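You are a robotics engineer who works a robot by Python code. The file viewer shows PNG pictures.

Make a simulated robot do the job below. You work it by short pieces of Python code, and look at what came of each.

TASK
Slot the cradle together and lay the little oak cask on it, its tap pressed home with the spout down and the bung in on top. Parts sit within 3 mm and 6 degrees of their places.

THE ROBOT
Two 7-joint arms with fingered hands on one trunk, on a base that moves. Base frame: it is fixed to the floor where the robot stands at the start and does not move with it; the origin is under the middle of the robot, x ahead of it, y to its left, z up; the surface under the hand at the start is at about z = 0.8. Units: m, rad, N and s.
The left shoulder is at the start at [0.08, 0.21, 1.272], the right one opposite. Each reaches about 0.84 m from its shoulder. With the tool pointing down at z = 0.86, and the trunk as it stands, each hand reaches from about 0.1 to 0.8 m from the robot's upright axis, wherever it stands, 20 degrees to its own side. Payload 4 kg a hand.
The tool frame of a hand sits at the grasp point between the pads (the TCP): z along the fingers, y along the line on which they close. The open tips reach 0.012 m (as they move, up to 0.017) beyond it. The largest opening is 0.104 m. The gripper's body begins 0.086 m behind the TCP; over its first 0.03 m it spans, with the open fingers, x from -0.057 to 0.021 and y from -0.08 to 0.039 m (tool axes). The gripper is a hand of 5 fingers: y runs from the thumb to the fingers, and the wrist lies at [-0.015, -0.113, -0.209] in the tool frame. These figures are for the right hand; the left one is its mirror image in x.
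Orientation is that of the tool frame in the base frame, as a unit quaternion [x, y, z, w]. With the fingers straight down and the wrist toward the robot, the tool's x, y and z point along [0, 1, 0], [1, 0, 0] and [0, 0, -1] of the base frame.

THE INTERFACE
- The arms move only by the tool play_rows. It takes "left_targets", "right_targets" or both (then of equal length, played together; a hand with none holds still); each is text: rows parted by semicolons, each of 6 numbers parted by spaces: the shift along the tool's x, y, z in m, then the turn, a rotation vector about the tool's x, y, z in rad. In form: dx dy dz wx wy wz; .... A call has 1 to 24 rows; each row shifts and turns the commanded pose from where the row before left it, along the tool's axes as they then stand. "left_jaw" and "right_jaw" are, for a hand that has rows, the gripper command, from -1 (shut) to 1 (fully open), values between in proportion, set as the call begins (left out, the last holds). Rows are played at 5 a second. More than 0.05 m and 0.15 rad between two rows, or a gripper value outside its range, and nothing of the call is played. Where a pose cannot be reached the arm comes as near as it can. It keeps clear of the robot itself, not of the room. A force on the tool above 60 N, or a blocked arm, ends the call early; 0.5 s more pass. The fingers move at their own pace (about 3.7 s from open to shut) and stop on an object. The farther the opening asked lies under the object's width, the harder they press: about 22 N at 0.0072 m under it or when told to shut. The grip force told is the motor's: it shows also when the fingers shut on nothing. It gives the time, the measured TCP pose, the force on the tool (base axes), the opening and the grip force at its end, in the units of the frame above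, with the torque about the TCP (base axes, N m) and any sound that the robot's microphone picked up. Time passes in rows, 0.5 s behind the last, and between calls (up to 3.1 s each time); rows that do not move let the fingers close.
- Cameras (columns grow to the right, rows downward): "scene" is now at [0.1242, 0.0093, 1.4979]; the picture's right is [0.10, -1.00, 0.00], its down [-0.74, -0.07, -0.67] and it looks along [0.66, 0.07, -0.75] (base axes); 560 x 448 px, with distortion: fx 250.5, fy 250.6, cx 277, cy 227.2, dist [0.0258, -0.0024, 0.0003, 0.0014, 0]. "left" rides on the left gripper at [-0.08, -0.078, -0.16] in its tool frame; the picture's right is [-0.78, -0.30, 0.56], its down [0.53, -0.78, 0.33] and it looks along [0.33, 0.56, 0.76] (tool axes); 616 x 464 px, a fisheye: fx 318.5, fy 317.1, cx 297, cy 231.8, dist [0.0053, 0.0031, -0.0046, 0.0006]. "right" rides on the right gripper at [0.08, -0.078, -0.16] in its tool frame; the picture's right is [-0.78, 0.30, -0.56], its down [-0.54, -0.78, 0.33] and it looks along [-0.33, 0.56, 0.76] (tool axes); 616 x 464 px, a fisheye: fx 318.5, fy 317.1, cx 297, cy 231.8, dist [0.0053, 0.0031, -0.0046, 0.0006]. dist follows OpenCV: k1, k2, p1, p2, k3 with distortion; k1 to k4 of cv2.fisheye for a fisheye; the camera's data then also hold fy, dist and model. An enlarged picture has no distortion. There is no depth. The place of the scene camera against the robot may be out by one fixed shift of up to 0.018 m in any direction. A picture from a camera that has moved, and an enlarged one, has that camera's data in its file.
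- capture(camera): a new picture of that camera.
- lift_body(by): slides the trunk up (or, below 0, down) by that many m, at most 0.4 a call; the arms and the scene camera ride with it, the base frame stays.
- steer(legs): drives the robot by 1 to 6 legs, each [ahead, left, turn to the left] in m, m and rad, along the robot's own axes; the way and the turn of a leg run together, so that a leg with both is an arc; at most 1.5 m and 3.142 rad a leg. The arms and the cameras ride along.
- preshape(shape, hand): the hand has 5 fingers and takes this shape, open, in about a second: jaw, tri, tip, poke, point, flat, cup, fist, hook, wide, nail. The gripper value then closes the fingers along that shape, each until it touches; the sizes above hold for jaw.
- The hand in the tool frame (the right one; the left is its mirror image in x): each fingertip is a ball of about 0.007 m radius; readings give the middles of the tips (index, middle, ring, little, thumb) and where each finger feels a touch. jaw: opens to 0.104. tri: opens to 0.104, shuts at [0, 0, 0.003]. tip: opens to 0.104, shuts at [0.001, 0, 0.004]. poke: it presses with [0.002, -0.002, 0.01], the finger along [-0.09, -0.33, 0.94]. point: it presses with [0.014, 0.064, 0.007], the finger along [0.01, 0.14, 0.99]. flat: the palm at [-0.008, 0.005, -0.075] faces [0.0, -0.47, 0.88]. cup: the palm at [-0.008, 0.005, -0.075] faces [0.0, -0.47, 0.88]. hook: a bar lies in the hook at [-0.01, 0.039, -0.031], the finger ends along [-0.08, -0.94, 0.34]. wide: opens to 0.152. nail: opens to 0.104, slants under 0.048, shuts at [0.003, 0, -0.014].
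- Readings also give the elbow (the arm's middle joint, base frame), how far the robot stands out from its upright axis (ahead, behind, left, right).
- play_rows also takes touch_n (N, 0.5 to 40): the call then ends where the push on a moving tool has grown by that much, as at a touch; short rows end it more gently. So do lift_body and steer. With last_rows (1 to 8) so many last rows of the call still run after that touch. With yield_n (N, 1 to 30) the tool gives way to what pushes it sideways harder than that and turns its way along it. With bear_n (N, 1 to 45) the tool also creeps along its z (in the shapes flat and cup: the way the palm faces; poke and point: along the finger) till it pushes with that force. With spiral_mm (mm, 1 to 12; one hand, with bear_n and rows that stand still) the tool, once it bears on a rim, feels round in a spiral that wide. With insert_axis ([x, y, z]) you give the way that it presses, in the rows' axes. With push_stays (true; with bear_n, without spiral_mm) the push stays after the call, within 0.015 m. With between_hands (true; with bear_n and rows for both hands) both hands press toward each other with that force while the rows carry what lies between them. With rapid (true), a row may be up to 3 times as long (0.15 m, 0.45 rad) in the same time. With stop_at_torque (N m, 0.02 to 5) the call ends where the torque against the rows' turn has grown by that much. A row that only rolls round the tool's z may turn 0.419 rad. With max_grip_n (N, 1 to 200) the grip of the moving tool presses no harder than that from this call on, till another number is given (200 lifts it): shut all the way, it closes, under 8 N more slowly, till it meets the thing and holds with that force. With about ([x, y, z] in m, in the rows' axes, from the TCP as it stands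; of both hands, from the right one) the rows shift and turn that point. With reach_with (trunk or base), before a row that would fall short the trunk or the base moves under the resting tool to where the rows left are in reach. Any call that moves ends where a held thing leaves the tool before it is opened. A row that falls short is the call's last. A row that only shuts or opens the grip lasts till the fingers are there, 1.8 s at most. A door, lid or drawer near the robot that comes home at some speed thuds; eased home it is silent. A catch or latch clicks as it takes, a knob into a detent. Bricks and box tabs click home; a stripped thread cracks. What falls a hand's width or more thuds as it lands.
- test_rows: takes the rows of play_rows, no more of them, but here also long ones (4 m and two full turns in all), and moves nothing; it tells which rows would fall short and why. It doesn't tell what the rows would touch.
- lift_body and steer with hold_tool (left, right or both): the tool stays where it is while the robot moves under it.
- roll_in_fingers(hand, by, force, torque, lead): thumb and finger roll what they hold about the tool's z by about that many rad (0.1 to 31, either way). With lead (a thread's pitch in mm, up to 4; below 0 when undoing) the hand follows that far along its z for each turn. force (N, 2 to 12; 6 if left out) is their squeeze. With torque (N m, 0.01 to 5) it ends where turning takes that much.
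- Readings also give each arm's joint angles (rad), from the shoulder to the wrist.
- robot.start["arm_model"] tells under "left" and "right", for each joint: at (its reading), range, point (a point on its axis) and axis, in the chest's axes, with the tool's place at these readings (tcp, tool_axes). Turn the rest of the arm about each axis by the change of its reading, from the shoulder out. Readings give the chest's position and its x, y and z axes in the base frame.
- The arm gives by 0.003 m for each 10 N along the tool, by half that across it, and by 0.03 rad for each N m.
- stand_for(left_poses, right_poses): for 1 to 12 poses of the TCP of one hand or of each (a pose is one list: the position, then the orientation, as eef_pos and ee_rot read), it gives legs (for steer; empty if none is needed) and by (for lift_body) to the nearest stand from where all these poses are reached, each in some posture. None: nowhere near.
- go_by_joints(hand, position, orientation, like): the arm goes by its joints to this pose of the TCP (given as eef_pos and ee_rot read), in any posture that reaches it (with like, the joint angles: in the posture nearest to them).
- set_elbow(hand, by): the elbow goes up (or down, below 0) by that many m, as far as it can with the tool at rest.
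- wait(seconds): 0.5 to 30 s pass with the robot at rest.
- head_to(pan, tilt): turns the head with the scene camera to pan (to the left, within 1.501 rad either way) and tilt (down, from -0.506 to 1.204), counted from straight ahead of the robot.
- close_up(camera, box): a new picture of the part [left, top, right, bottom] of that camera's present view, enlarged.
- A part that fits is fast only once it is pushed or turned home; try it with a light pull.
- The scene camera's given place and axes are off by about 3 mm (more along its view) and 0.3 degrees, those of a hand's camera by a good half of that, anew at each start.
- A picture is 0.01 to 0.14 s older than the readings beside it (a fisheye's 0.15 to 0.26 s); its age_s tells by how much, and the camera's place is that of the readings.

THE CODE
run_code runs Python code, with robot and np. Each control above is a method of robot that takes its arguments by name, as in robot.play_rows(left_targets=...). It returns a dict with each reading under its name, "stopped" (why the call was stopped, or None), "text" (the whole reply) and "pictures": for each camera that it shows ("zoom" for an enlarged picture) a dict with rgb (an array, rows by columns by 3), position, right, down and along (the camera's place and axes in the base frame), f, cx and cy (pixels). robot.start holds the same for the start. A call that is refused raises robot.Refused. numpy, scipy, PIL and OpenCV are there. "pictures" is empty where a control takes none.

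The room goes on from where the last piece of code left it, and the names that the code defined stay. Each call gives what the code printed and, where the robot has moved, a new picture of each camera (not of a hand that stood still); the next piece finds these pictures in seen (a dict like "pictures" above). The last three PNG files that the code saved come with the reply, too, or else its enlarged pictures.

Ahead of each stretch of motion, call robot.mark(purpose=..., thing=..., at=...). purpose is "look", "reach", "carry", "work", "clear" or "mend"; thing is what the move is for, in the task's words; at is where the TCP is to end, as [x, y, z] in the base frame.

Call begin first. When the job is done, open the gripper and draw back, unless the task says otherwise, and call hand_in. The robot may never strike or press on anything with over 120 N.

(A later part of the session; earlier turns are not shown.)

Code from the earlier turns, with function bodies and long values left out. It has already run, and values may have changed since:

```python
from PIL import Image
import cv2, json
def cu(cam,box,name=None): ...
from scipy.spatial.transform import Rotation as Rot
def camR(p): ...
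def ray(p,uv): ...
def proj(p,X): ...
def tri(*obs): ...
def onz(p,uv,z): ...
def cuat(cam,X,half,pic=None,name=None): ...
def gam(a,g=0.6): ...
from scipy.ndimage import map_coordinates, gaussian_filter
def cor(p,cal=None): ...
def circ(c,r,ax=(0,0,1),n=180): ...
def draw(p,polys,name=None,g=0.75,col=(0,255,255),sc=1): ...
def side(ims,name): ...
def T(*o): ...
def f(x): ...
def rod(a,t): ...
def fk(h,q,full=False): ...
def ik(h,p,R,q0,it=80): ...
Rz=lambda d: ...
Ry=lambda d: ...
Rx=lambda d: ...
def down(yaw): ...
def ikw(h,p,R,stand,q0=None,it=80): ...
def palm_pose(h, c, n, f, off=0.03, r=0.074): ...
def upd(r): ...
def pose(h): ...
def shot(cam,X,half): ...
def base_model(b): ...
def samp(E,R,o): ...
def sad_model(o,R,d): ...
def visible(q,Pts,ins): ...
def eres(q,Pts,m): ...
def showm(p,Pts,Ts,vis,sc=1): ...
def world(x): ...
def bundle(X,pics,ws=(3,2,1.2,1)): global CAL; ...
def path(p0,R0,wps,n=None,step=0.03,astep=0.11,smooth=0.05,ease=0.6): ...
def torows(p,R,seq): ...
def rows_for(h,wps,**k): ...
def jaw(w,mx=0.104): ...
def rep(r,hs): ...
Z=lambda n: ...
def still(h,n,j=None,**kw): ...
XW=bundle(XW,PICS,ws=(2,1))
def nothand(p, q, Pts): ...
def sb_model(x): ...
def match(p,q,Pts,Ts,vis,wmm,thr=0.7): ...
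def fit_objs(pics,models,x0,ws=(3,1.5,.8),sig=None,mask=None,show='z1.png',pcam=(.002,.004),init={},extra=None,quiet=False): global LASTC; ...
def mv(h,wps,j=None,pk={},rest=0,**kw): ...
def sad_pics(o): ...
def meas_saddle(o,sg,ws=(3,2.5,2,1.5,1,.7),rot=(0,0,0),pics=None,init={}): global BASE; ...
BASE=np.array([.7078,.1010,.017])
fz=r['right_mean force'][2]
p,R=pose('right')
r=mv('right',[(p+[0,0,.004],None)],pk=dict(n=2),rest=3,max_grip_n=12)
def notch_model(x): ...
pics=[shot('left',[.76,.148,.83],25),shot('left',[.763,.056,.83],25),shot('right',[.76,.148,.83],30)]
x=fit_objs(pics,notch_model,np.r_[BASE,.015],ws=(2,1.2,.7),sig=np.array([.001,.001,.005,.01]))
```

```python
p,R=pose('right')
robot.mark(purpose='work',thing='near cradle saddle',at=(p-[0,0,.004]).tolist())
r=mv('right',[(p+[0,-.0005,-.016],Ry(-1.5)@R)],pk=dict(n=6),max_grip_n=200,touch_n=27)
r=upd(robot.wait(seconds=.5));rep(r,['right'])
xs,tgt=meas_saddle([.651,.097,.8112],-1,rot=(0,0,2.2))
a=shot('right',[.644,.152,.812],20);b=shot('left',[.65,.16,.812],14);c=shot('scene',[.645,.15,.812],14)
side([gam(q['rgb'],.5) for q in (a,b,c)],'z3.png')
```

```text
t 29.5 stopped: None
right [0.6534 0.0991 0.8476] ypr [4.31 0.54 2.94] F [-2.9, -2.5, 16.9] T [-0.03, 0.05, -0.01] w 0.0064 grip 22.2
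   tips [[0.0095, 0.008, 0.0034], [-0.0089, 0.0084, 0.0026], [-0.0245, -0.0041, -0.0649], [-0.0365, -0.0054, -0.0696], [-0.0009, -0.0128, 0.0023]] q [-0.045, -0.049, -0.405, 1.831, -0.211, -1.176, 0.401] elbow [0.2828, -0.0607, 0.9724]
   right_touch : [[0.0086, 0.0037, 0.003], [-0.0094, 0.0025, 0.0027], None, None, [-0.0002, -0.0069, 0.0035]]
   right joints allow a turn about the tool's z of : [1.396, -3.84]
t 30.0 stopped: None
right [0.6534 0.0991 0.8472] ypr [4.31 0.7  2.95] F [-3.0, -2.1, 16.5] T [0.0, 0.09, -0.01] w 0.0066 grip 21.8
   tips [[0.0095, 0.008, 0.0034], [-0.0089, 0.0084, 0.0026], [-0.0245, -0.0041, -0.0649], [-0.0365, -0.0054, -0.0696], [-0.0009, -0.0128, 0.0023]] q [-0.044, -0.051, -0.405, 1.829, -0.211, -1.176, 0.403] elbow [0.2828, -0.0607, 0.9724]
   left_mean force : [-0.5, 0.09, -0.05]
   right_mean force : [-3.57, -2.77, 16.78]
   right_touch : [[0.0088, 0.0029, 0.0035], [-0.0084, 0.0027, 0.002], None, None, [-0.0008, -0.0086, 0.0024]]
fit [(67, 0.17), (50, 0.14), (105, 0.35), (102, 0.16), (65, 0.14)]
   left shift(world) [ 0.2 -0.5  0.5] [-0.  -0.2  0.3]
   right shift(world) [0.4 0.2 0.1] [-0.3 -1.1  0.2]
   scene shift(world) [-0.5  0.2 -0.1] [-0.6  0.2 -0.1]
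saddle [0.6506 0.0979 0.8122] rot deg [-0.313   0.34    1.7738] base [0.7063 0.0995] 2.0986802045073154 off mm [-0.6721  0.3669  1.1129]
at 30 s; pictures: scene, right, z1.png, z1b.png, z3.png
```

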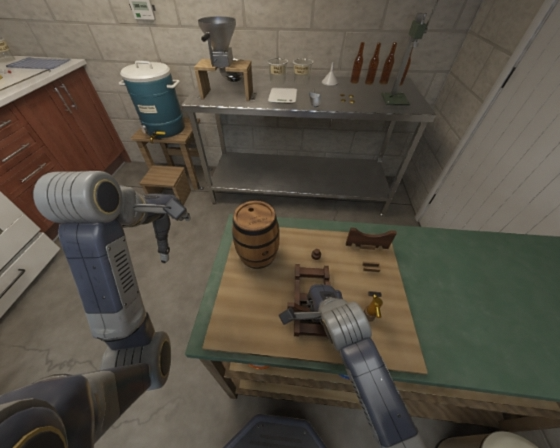

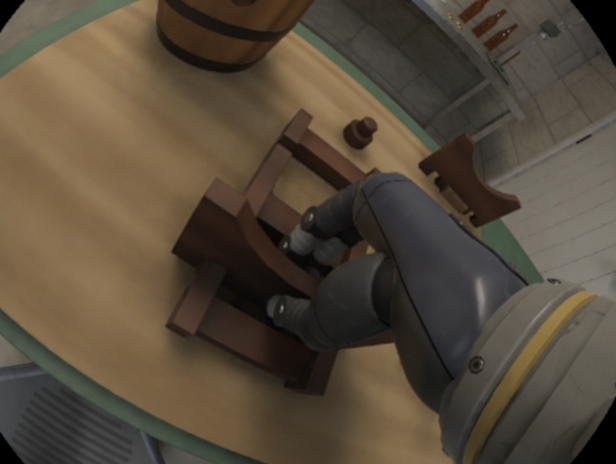

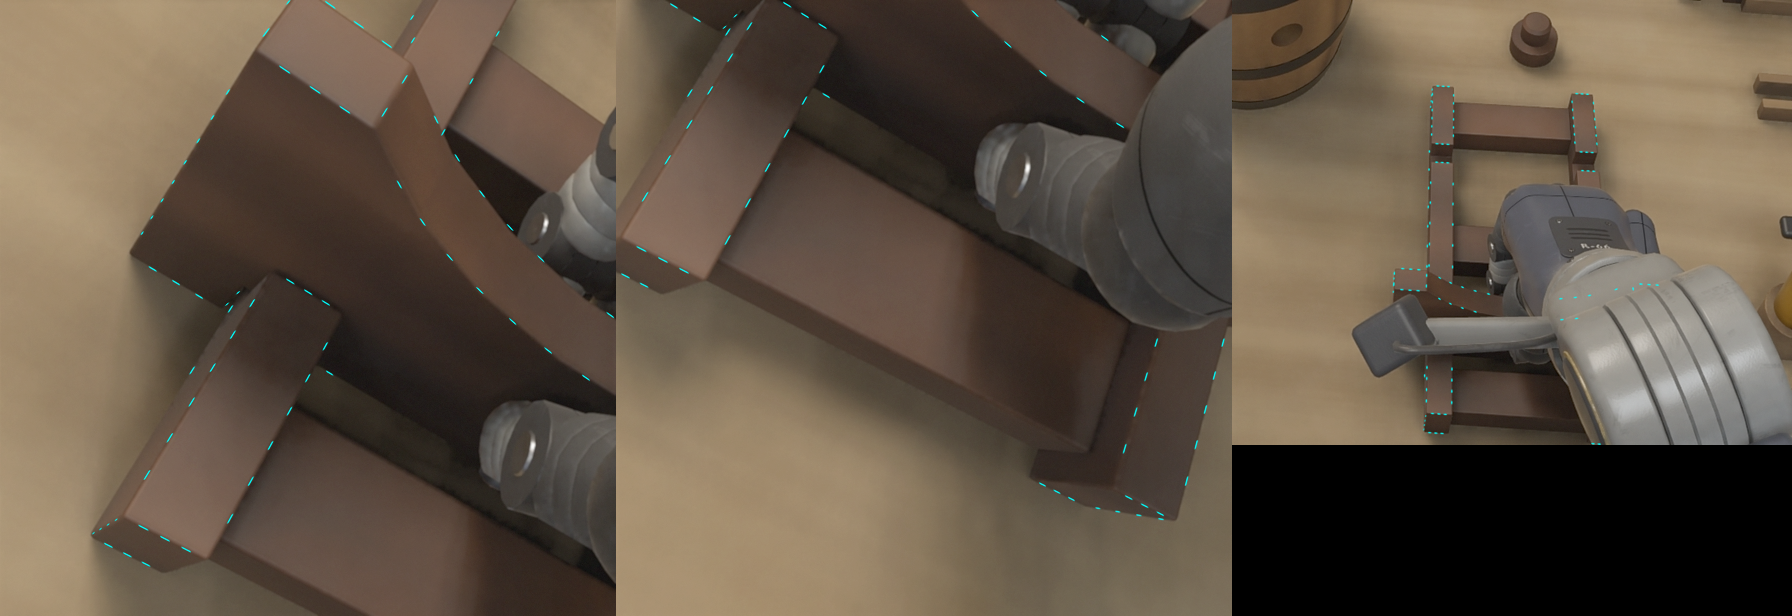

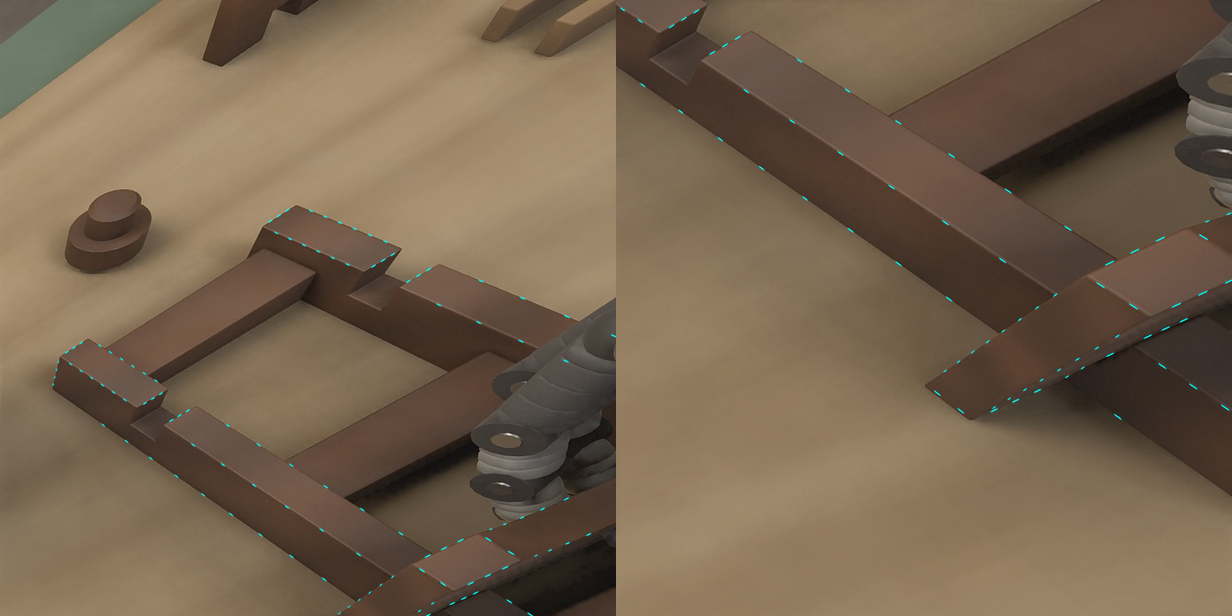

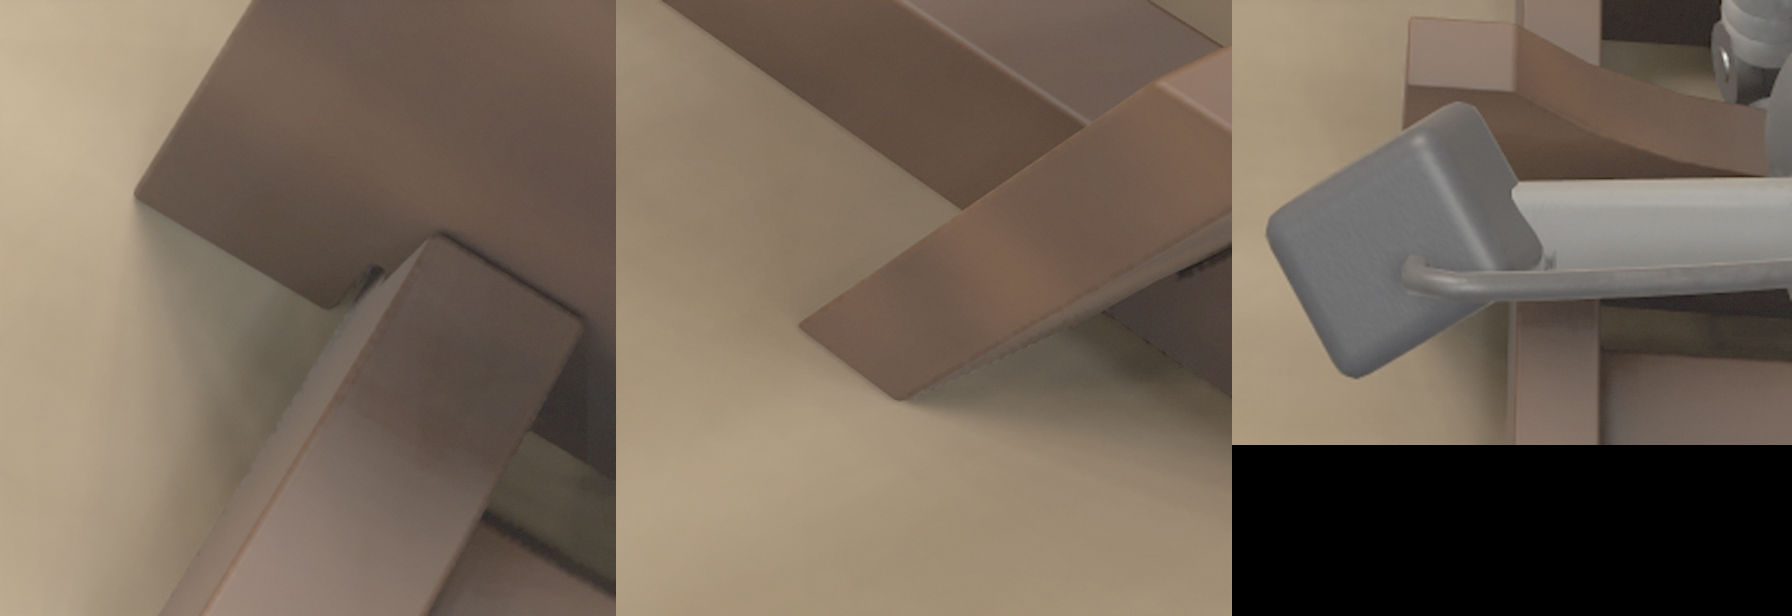

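```python
p,R=pose('right')
robot.mark(purpose='clear',thing='near cradle saddle',at=(p+[0,0,.05]).tolist())
r=mv('right',[(p+[0,0,.006],None)],j=jaw(.036),pk=dict(n=4))
p,R=pose('right')
g2=np.array([XW[13]+.0005,XW[14],0.853])
robot.mark(purpose='reach',thing='far cradle saddle',at=g2.tolist())
r=mv('right',[(p+[0,0,.045],None,1.5),(p+[.02,-.01,.085],None),(g2+[-.02,.01,.085],down(.28)),(g2+[0,0,.045],None),(g2,None,1.8)],pk=dict(smooth=.035),rest=2)
a=shot('right',[.93,-.045,.85],80);b=shot('scene',[.93,-.087,.85],42);c=shot('scene',[.70,.1,.84],60)
x=fit_objs([a,b],lambda x:(lambda s:(s[0],s[1],[s[2]]))(sad_model(x[:3],Rot.from_rotvec(x[3:6]).as_matrix(),XW[16:24])),np.r_[XW[13:15],XW[3],0,0,.005],ws=(2.5,1.5,1,.7),mask=nothand,pcam=(.0003,.001),sig=np.array([.004,.004,.001,.002,.002,.01]))
print(x)
Image.fromarray(gam(c['rgb'],.7)).save('z2.png')
```

```text
t 31.2 stopped: None
right [0.6538 0.0983 0.8428] ypr [4.32 1.2  2.64] F [-0.2, 1.9, 1.4] T [-0.14, 0.05, -0.01] w 0.0327 grip 0.0
   tips [[0.0085, 0.0234, 0.004], [-0.0093, 0.0234, 0.0036], [-0.0247, -0.0076, -0.0588], [-0.0351, -0.0087, -0.0646], [-0.0002, -0.0265, 0.0028]] q [-0.045, -0.051, -0.405, 1.826, -0.213, -1.18, 0.403] elbow [0.2828, -0.0607, 0.9724]
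   right_touch : [None, None, None, [-0.0417, -0.0022, -0.0449], None]
   right joints allow a turn about the tool's z of : [1.396, -3.84]
t 35.5 stopped: None
right [ 0.9293 -0.0856  0.854 ] ypr [ 0.49 -0.08 -0.08] F [0.3, 0.1, -0.6] T [0.03, 0.0, -0.04] w 0.0347 grip 0.1
   tips [[0.0093, 0.025, 0.0041], [-0.0088, 0.0242, 0.0042], [-0.0248, -0.0068, -0.055], [-0.0372, -0.0079, -0.0613], [0.0003, -0.0259, 0.0031]] q [0.175, 0.792, -0.171, 0.778, 0.169, -0.915, -0.08] elbow [0.5097, -0.0876, 1.0471]
   left_mean force : [0.09, -0.46, -0.3]
   right_mean force : [-0.25, -0.2, -0.22]
   right joints allow a turn about the tool's z of : [1.222, -0.698]
fit [(52, 0.14), (56, 0.14)]
   right shift(world) [-0.   0.1 -0.1] [-0.1 -0.1  0. ]
   scene shift(world) [ 0.  -0.1  0.1] [-0.4 -0.3 -0.4]
[ 0.9289 -0.0873  0.8114  0.0002  0.      0.0046]
at 36 s; pictures: scene, right, z1.png, z2.png
```

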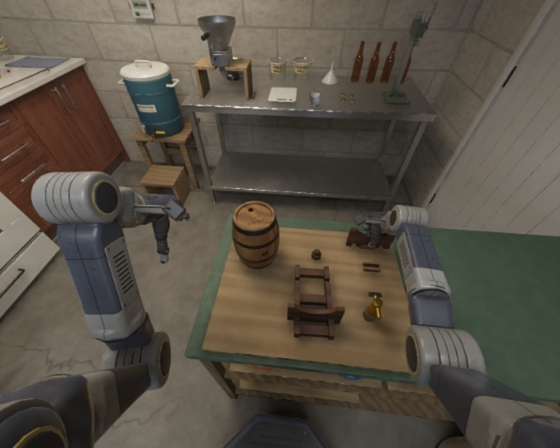

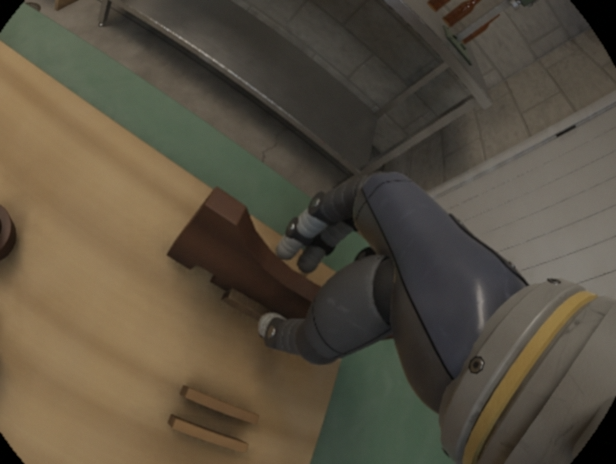

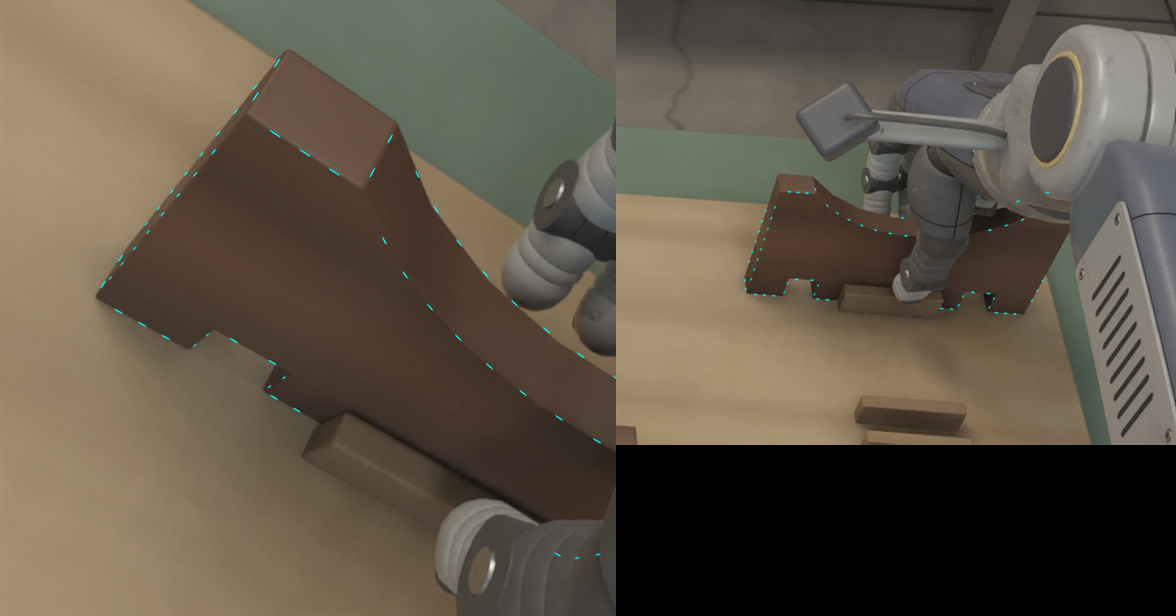

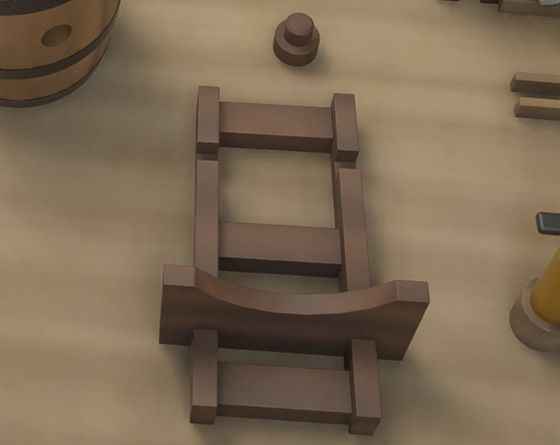

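```python
p,R=pose('right')
r=mv('right',[(p+[0,-.001,0],None)],j=-1,pk=dict(n=2),rest=3,max_grip_n=11)
p,R=pose('right')
n2=np.array([BASE[0]+.055,BASE[1]+.055*BASE[2],p[2]])+np.r_[p[:2]-x[:2],0]
robot.mark(purpose='carry',thing='far cradle saddle',at=n2.tolist())
if r['right_finger_force']>8:
    r=mv('right',[(p+[0,0,.03],None,2.5),(p+[0,0,.062],None,1.2),(n2+[.01,-.01,.064],Rz(np.degrees(BASE[2]-x[5]))@R),(n2+[0,0,.036],None,2)],pk=dict(smooth=.04,step=.028),rest=2)
    p,R=pose('right')
    def cr_model(x):
        b=base_model(np.r_[x[6:9],XW[3:10]]);s=sad_model(x[:3],Rot.from_rotvec(x[3:6]).as_matrix(),XW[16:24])
        s1=sad_model(np.array([x[6]-.055*np.cos(x[8]),x[7]-.055*np.sin(x[8]),XW[3]]),Rz(np.degrees(x[8])),XW[16:24]+[.003,.003,.003,0,.002,0,0,0])
        return np.vstack([b[0],s[0]]),np.vstack([b[1],s[1]]),[b[2],s[2],s1[2]]
    sb_model=cr_model
    def sad_pics(o):
        o=np.array(o)
        return [shot('right',o+[0,.04,.02],80),shot('right',o+[-.025,-.01,-.01],75),shot('scene',[.71,.102,.83],58),shot('left',[.775,.13,.85],60),shot('left',[.77,.06,.85],45)]
    xs,tgt=meas_saddle(p+[-.0005,0,-.0425],1,rot=(0,0,2))
```

```text
t 38.1 stopped: None
right [ 0.9298 -0.0874  0.8554] ypr [ 0.49 -0.08 -0.24] F [-0.5, -0.3, -0.4] T [0.01, 0.02, -0.01] w 0.0068 grip 11.3
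   tips [[0.0084, 0.0109, 0.0046], [-0.0088, 0.0111, 0.0039], [-0.0242, -0.0055, -0.0639], [-0.0365, -0.0082, -0.0691], [-0.0005, -0.0118, 0.0031]] q [0.178, 0.794, -0.171, 0.778, 0.171, -0.916, -0.084] elbow [0.5117, -0.0884, 1.046]
   left_mean force : [0.13, -0.13, 0.37]
   right_mean force : [-0.09, 0.19, 0.2]
   right_touch : [[0.0094, 0.0061, 0.0042], [-0.0088, 0.0057, 0.0035], None, None, [0.0006, -0.0059, 0.0037]]
   right joints allow a turn about the tool's z of : [1.222, -0.698]
t 42.0 stopped: None
right [0.7627 0.1026 0.8903] ypr [ 2.43 -0.17  0.16] F [-0.7, -0.2, -1.1] T [-0.02, -0.01, 0.02] w 0.0068 grip 10.9
   tips [[0.0084, 0.0109, 0.0046], [-0.0087, 0.0107, 0.003], [-0.0254, -0.005, -0.065], [-0.0374, -0.0058, -0.0704], [-0.0005, -0.0118, 0.0031]] q [-0.098, 0.347, -0.361, 1.581, -0.141, -1.311, 0.429] elbow [0.4028, -0.05, 0.9848]
   left_mean force : [0.03, 0.13, 0.11]
   right_mean force : [0.39, -0.01, -1.05]
   right_touch : [[0.0088, 0.0064, 0.0046], [-0.0092, 0.0056, 0.0033], None, None, [-0.0001, -0.006, 0.0025]]
   right joints allow a turn about the tool's z of : [2.618, -2.793]
fit [(68, 0.16), (42, 0.15), (107, 0.29), (108, 0.25), (77, 0.25)]
   left shift(world) [ 0.4 -0.2  0.1] [ 1.3 -1.1 -0.5]
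   right shift(world) [0.1 0.1 1.3] [-0.9 -0.   0.4]
   scene shift(world) [-0.4  0.2  0.2] [-0.3  0.4  0.5]
saddle [0.7604 0.1018 0.8488] rot deg [-0.3381  1.8876  2.916 ] base [0.7057 0.0995] 2.0088069861776408 off mm [-0.2538  0.4043 37.6666]
at 42 s; pictures: scene, right, z1.png, z1b.png
```

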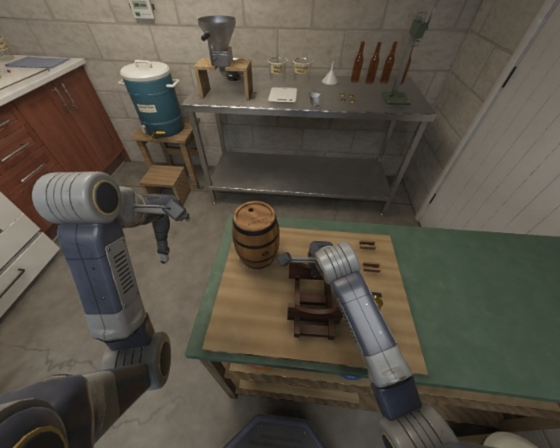

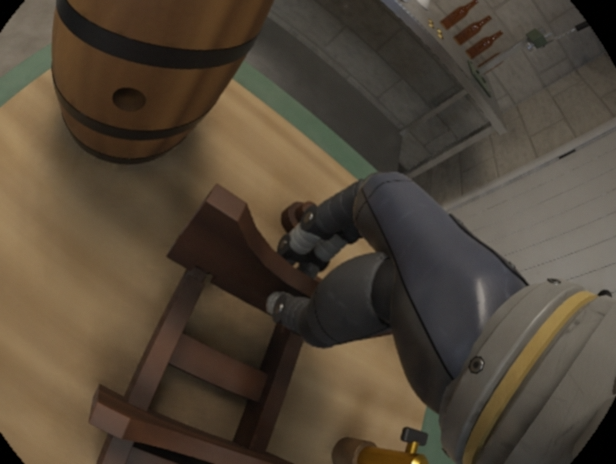

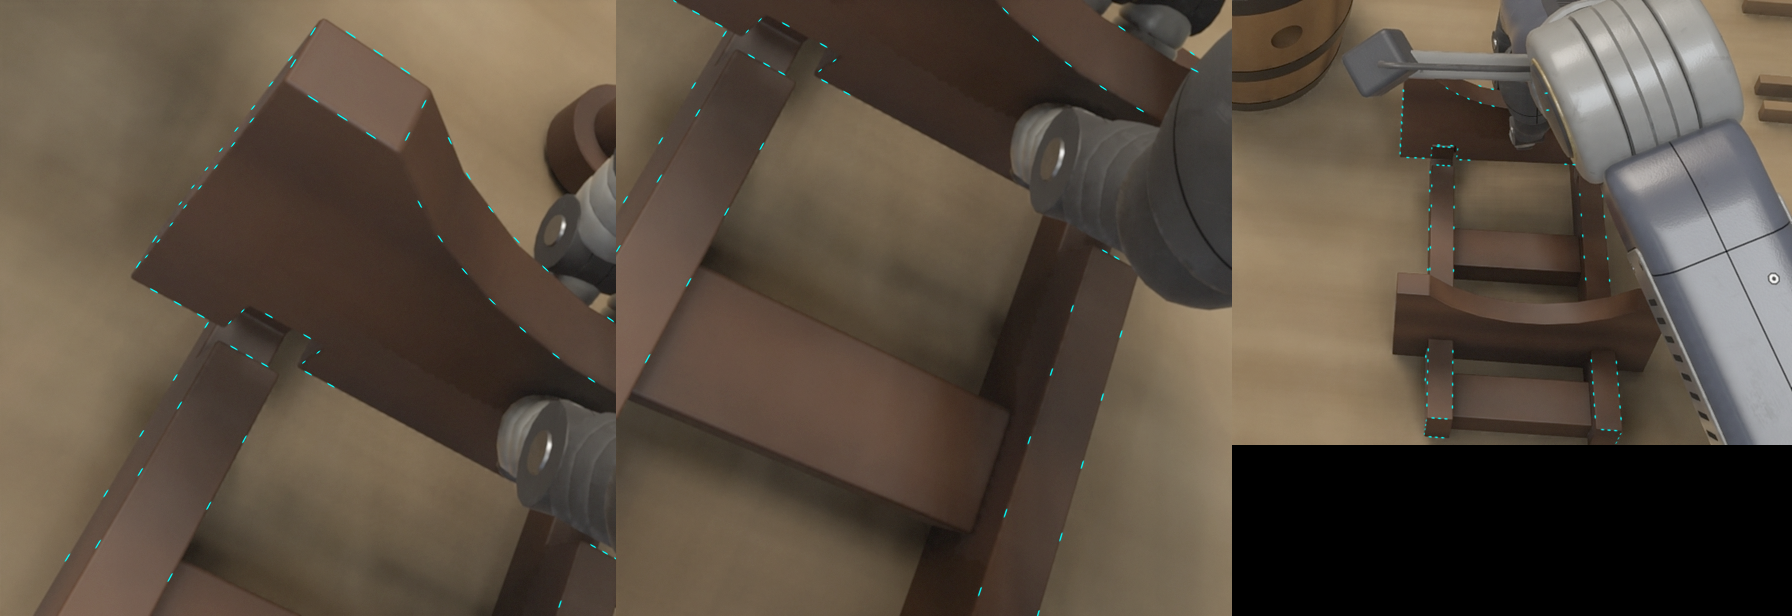

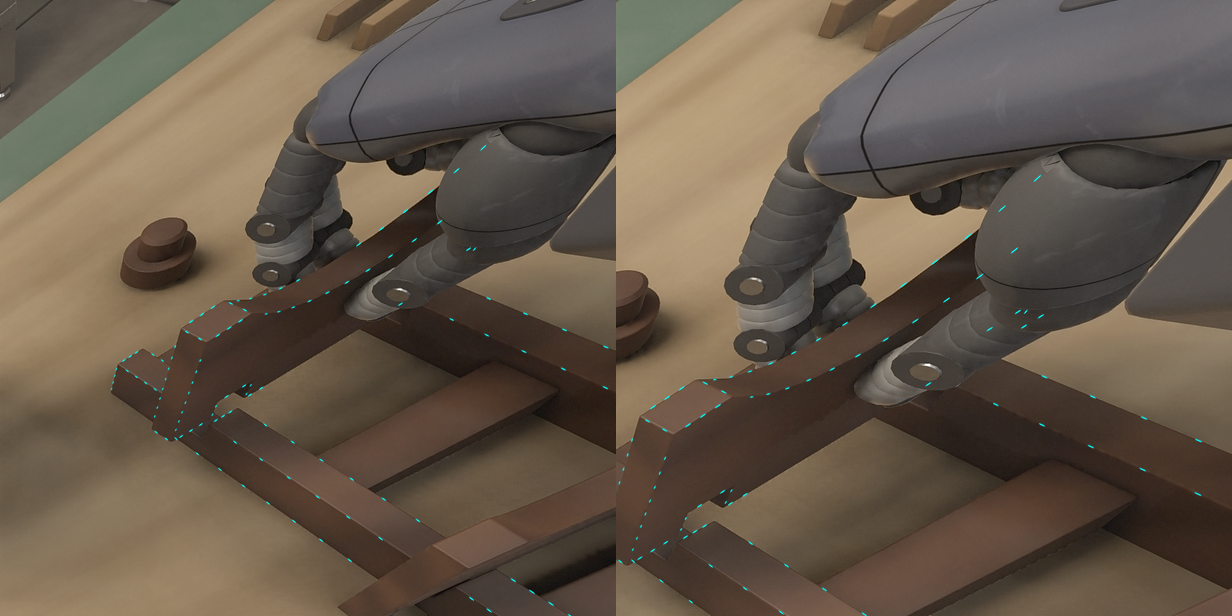

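```python
def sad_goal(xs,tgt,h):
    p,R=pose('right');dR=Rz(np.degrees(xs[8]))@Rot.from_rotvec(xs[3:6]).as_matrix().T
    return tgt+[0,0,h]+dR@(p-xs[:3]),dR@R
pa,Ra=sad_goal(xs,tgt,.034);pb,_=sad_goal(xs,tgt,.0185)
r=mv('right',[(pa,Ra),(pb,None)],pk=dict(n=6,smooth=.02,ease=.3),touch_n=4,rest=2)
xs,tgt=meas_saddle(tgt+[0,0,.0185+pose('right')[0][2]-pb[2]],1,rot=(0,0,2))
```

```text
t 43.7 stopped: None
right [0.7619 0.1027 0.8721] ypr [ 1.46 -2.11  0.14] F [0.1, 0.9, -1.6] T [-0.01, 0.01, 0.02] w 0.0067 grip 11.5
   tips [[0.0084, 0.0109, 0.0046], [-0.0087, 0.0107, 0.003], [-0.0254, -0.005, -0.065], [-0.0374, -0.0058, -0.0704], [0.0006, -0.0114, 0.0033]] q [-0.099, 0.295, -0.367, 1.564, -0.188, -1.218, 0.468] elbow [0.3865, -0.0511, 0.9791]
   left_mean force : [0.03, -0.27, 0.18]
   right_mean force : [0.02, -0.39, -0.86]
   right_touch : [[0.0083, 0.0067, 0.0044], [-0.0078, 0.0061, 0.0028], None, None, [0.0013, -0.0058, 0.0028]]
   right joints allow a turn about the tool's z of : [2.618, -2.967]
fit [(66, 0.14), (36, 0.13), (90, 0.24), (105, 0.22), (73, 0.27)]
   left shift(world) [ 0.8 -0.3  0. ] [ 0.4 -1.   0.7]
   right shift(world) [-0.8 -0.1 -0.6] [ 0.3  0.4 -0.8]
   scene shift(world) [-0.1  0.3  0.3] [0.1 0.  0.9]
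saddle [0.7609 0.1027 0.8299] rot deg [-0.2009 -0.0376  2.0935] base [0.7064 0.1001] 2.1346420045671914 off mm [-0.4019  0.589  18.7939]
at 44 s; pictures: scene, right, z1.png, z1b.png
```

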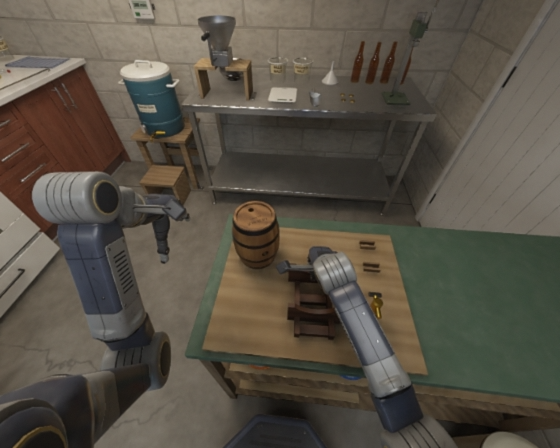

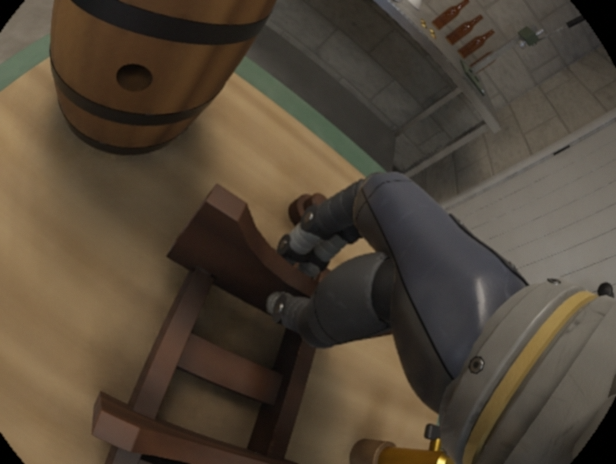

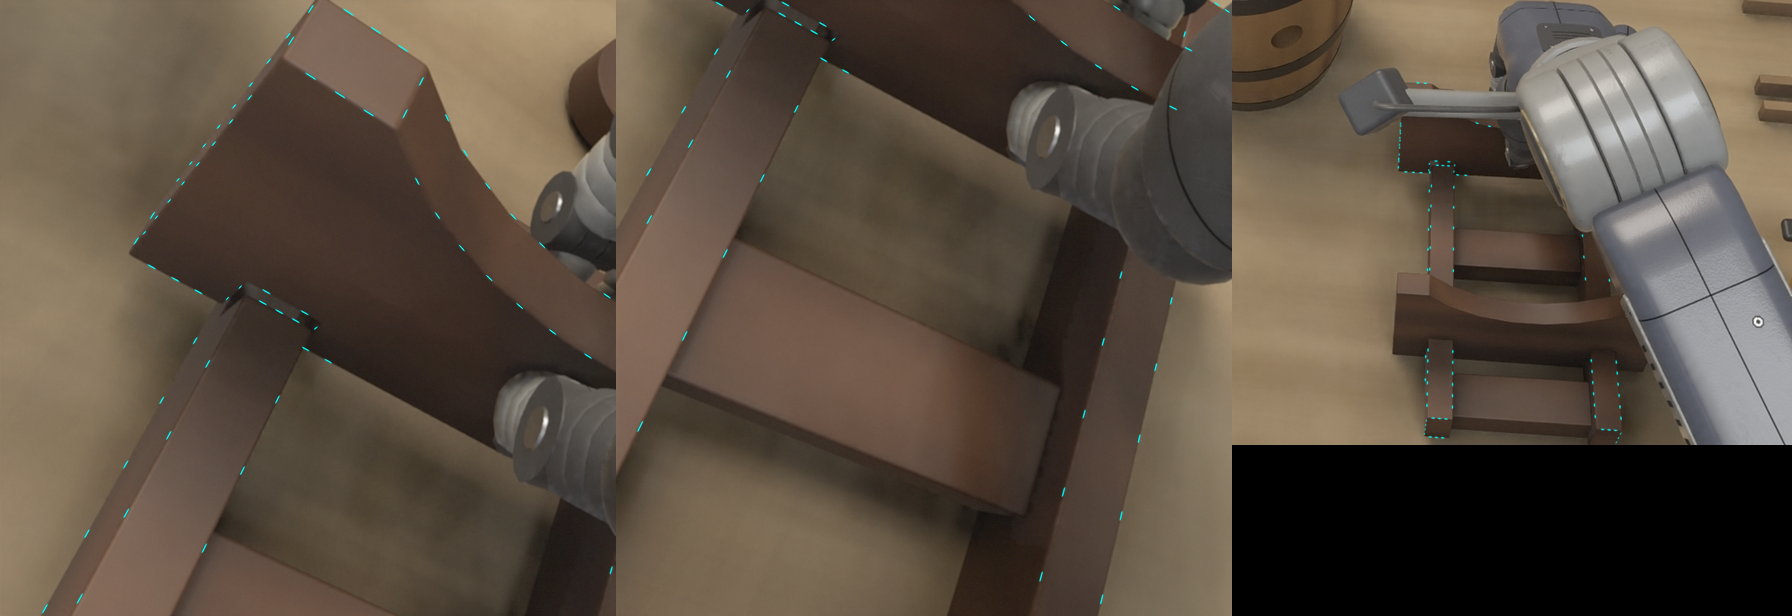

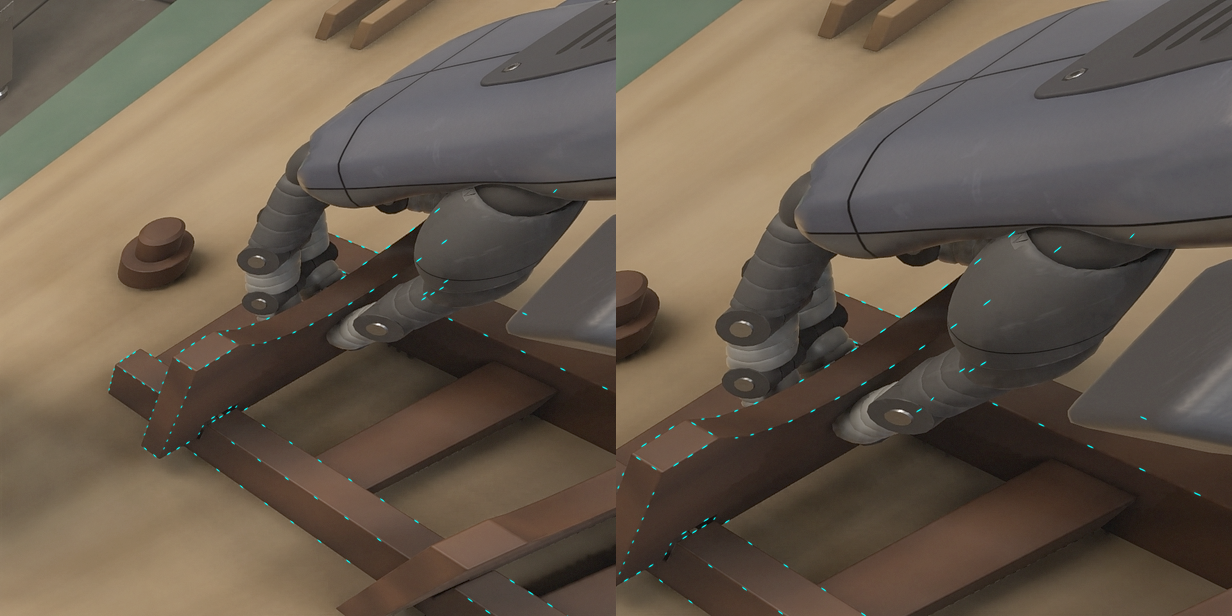

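```python
p,R=pose('right');goal=p+[.0004,-.0004,-.018]
robot.mark(purpose='work',thing='far cradle saddle',at=goal.tolist())
r=mv('right',[(p+[.0004,-.0004,-.001],None,2),(goal-[0,0,.004],None)],pk=dict(n=8,smooth=0,ease=.2),touch_n=9)
print(goal)
```

```text
t 45.3 stopped: stopped in row 5 (right hand): the force on the tool changed by as much as was asked; the commanded pose now lies on the row's line, as far along as the tool got
right [0.7617 0.1017 0.8674] ypr [ 1.54 -2.35  0.21] F [-0.2, -0.6, -1.0] T [0.02, 0.0, 0.0] w 0.0063 grip 10.8
   tips [[0.0093, 0.0101, 0.0037], [-0.0093, 0.0101, 0.0032], [-0.025, -0.0043, -0.0655], [-0.037, -0.0047, -0.0701], [0.0011, -0.0118, 0.0032]] q [-0.098, 0.288, -0.365, 1.552, -0.192, -1.197, 0.471] elbow [0.3842, -0.05, 0.9766]
   right_touch : [[0.0092, 0.0051, 0.0038], [-0.0095, 0.0047, 0.0027], None, None, [0.001, -0.0058, 0.0031]]
   right joints allow a turn about the tool's z of : [2.618, -2.967]
   stopped in row 5 (right hand) : the force on the tool changed by as much as was asked; the commanded pose now lies on the row's line, as far along as the tool got
[0.7623 0.1023 0.8541]
at 45 s; pictures: scene, right
```

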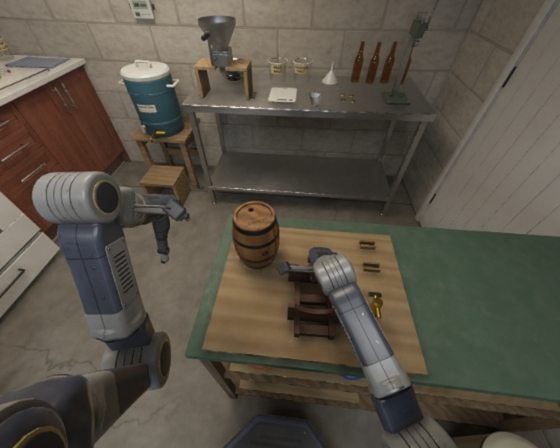

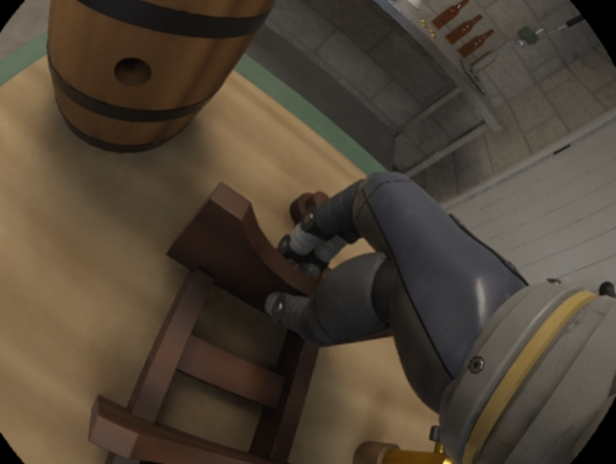

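```python
r=upd(robot.wait(seconds=.5));rep(r,['right'])
xs,tgt=meas_saddle(tgt+[-.001,0,.015],1,rot=(0,1,2))
a=shot('right',[.754,.147,.841],22);b=shot('left',[.76,.154,.835],16);c=shot('right',[.756,.057,.841],20)
side([gam(q['rgb'],.5) for q in (a,b,c)],'z3.png')
```

```text
t 45.8 stopped: None
right [0.7611 0.1027 0.8677] ypr [ 1.54 -2.35  0.21] F [0.6, -0.2, -0.5] T [0.03, 0.04, 0.02] w 0.0057 grip 11.6
   tips [[0.0093, 0.0101, 0.0037], [-0.0085, 0.011, 0.0048], [-0.025, -0.0043, -0.0655], [-0.037, -0.0047, -0.0701], [0.0011, -0.0118, 0.0032]] q [-0.099, 0.284, -0.367, 1.557, -0.194, -1.199, 0.471] elbow [0.3842, -0.0527, 0.9793]
   left_mean force : [0.05, -0.26, 0.33]
   right_mean force : [0.43, -0.53, -0.26]
   right_touch : [[0.0094, 0.0053, 0.0039], [-0.0082, 0.0064, 0.0024], None, None, [0.0014, -0.0067, 0.0038]]
fit [(61, 0.15), (33, 0.11), (90, 0.36), (98, 0.23), (62, 0.21)]
   left shift(world) [-0.  -0.3  0.3] [ 0.3  0.9 -0.1]
   right shift(world) [0.  0.1 0.4] [-0.1  0.  -0.8]
   scene shift(world) [ 0.   0.2 -0.1] [-0.3 -0.4  1.1]
saddle [0.7601 0.1025 0.8259] rot deg [ 0.7261 -0.2417  1.289 ] base [0.7067 0.1   ] 2.1936226740135814 off mm [-1.5864  0.3967 14.7318]
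at 46 s; pictures: scene, z1.png, z1b.png, z3.png
```

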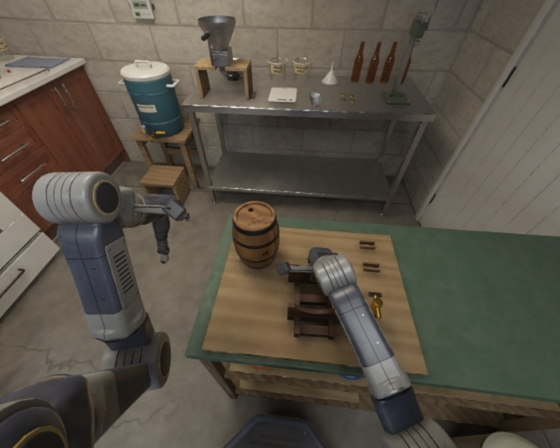

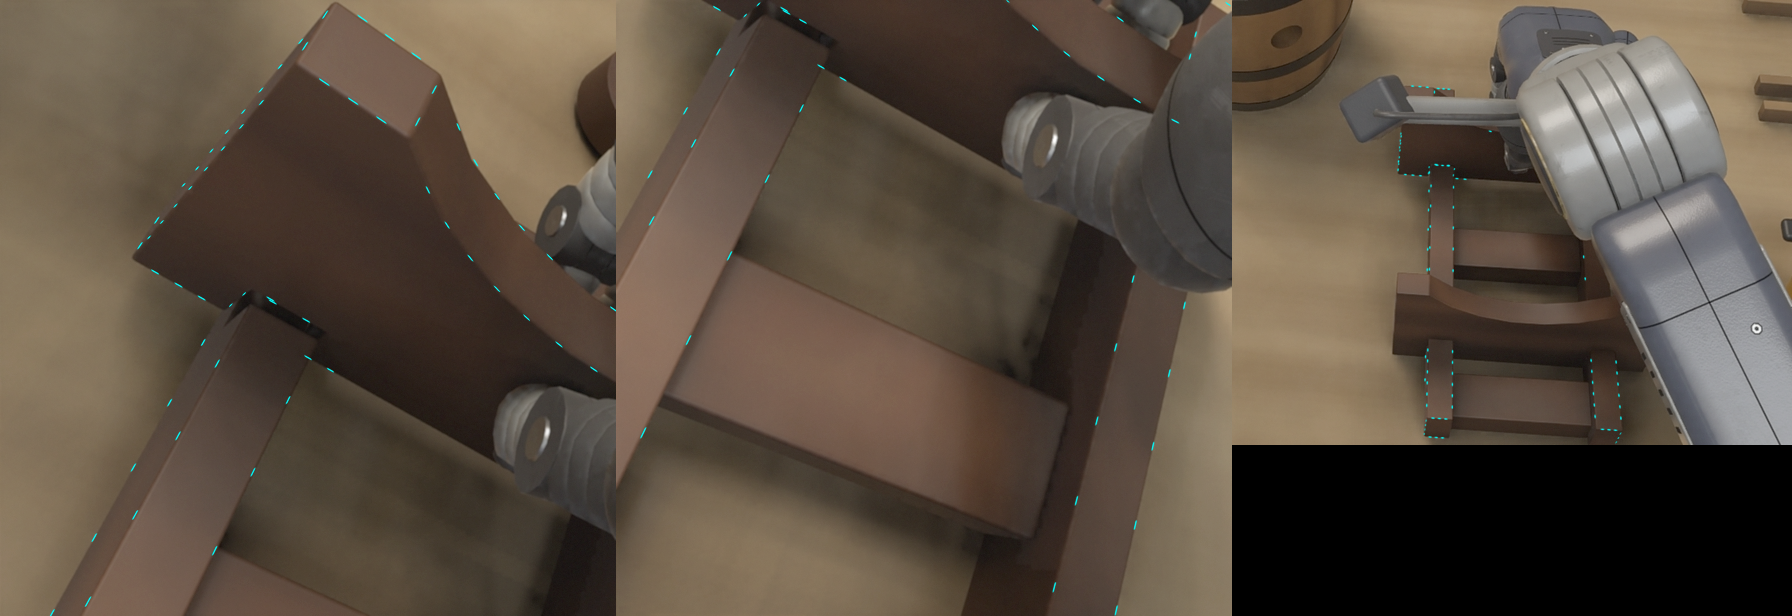

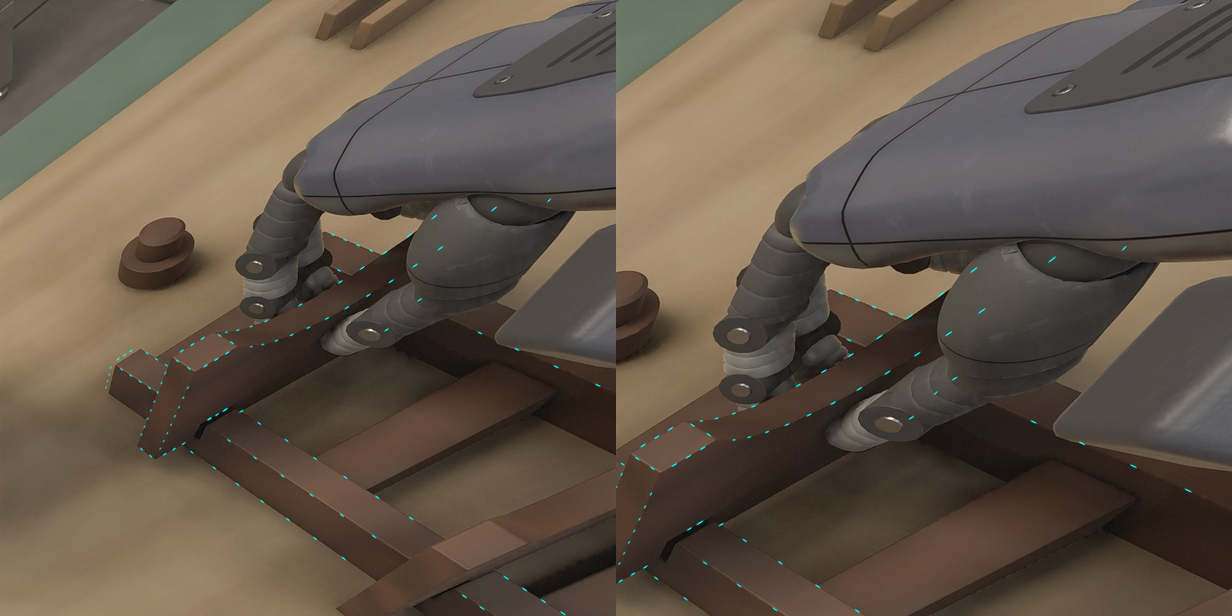

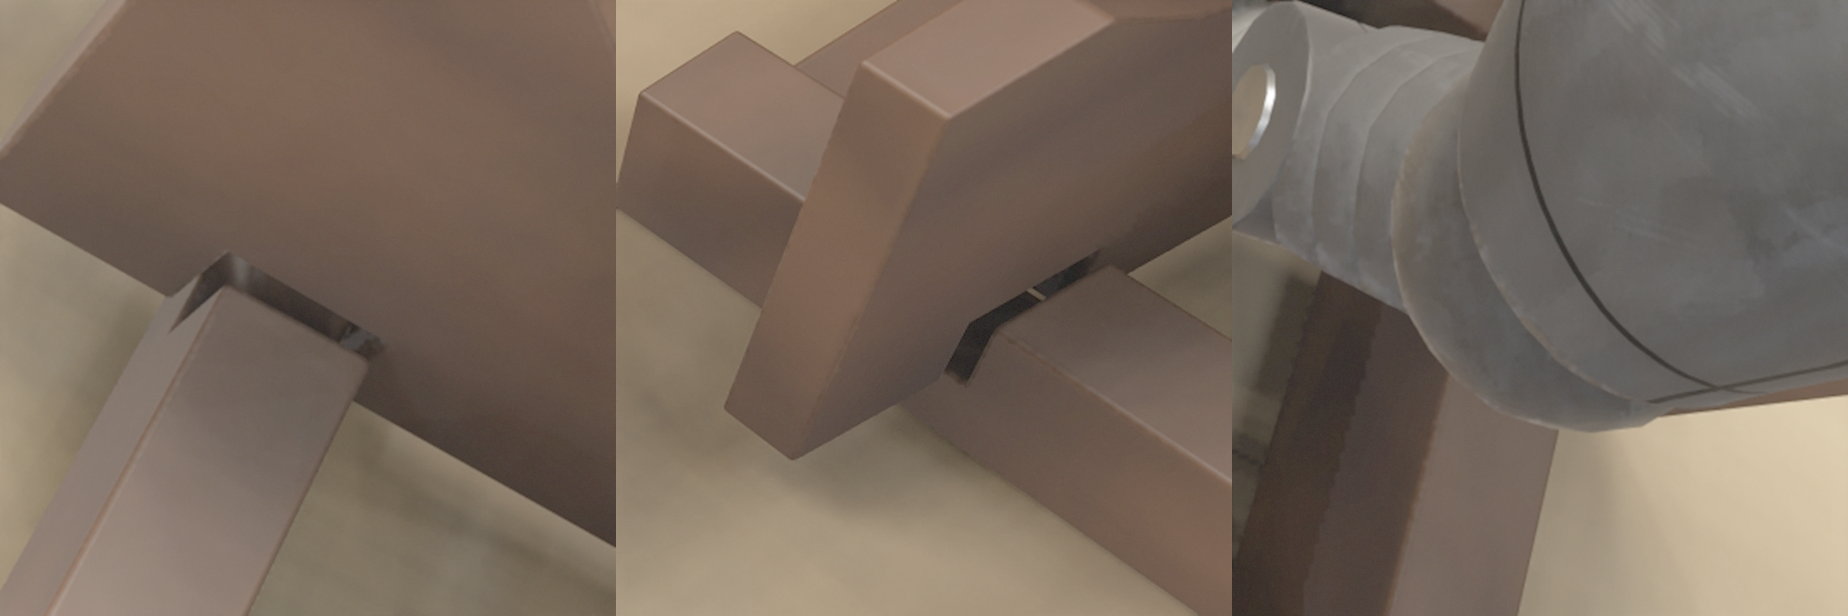

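```python
def nothand(p,q,Pts):
    if 'hm' not in p:
        a=gaussian_filter(p['rgb'].astype(float),(2,2,0));g=((a[...,0]-a[...,2])/(a[...,0]+10)<.13)&(a[...,1]-a[...,0]<8)
        n,lab,st,_=cv2.connectedComponentsWithStats(g.astype(np.uint8));g=g&(st[lab,4]>9000)
        p['hm']=cv2.dilate(g.astype(np.uint8),np.ones((13,13)))>0
    uv=np.round(proj(q,Pts)).astype(int);H,W=p['hm'].shape
    return ~p['hm'][np.clip(uv[:,1],0,H-1),np.clip(uv[:,0],0,W-1)]
def cr_model2(x):
    P_,T_,I_=cr_model(x);E=[];W,t,H,nx,nw=XW[5:10];L=XW[4]
    for s in (-1,1):
        ya,yb=s*W/2,s*(W/2-t)
        for xx in (nx-nw/2,nx+nw/2,L/2):
            E.append(((xx,ya,H),(xx,yb,H),9))
            if s>0:E.append(((xx,ya,.015),(xx,ya,H),6))
    P2,T2=samp(E,Rz(np.degrees(x[8])),[x[6],x[7],XW[3]])
    return np.vstack([P_,P2]),np.vstack([T_,T2]),I_
sb_model=cr_model2
pp=sad_pics(xs[:3]);pp=[a,b,shot('scene',[.76,.125,.845],22),pp[0],pp[1],pp[3],pp[2]]
BASE=np.array([.7055,.0995,.037])
xs,tgt=meas_saddle([.7615,.1025,.826],1,rot=(.7,-.2,1.3),pics=pp,ws=(2,1.5,1,.7),init={'left':[.0012,0,0],'right':[.0012,0,0]})
```

```text
fit [(40, 0.11), (86, 0.15), (51, 0.32), (79, 0.11), (54, 0.13), (153, 0.28), (102, 0.35)]
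   left shift(world) [ 0.5 -0.2 -0.1] [-0.5  0.4 -0.1]
   right shift(world) [0.5 0.1 0.4] [-0.5 -0.5 -0.3]
   scene shift(world) [-1.   0.1  0.9] [-0.1  0.6  0.9]
saddle [0.7606 0.1024 0.826 ] rot deg [ 0.6643 -0.2428  1.2973] base [0.705  0.0998] 2.1439746881956174 off mm [ 0.5995  0.5349 14.9047]
at 46 s; pictures: z1.png, z1b.png
```

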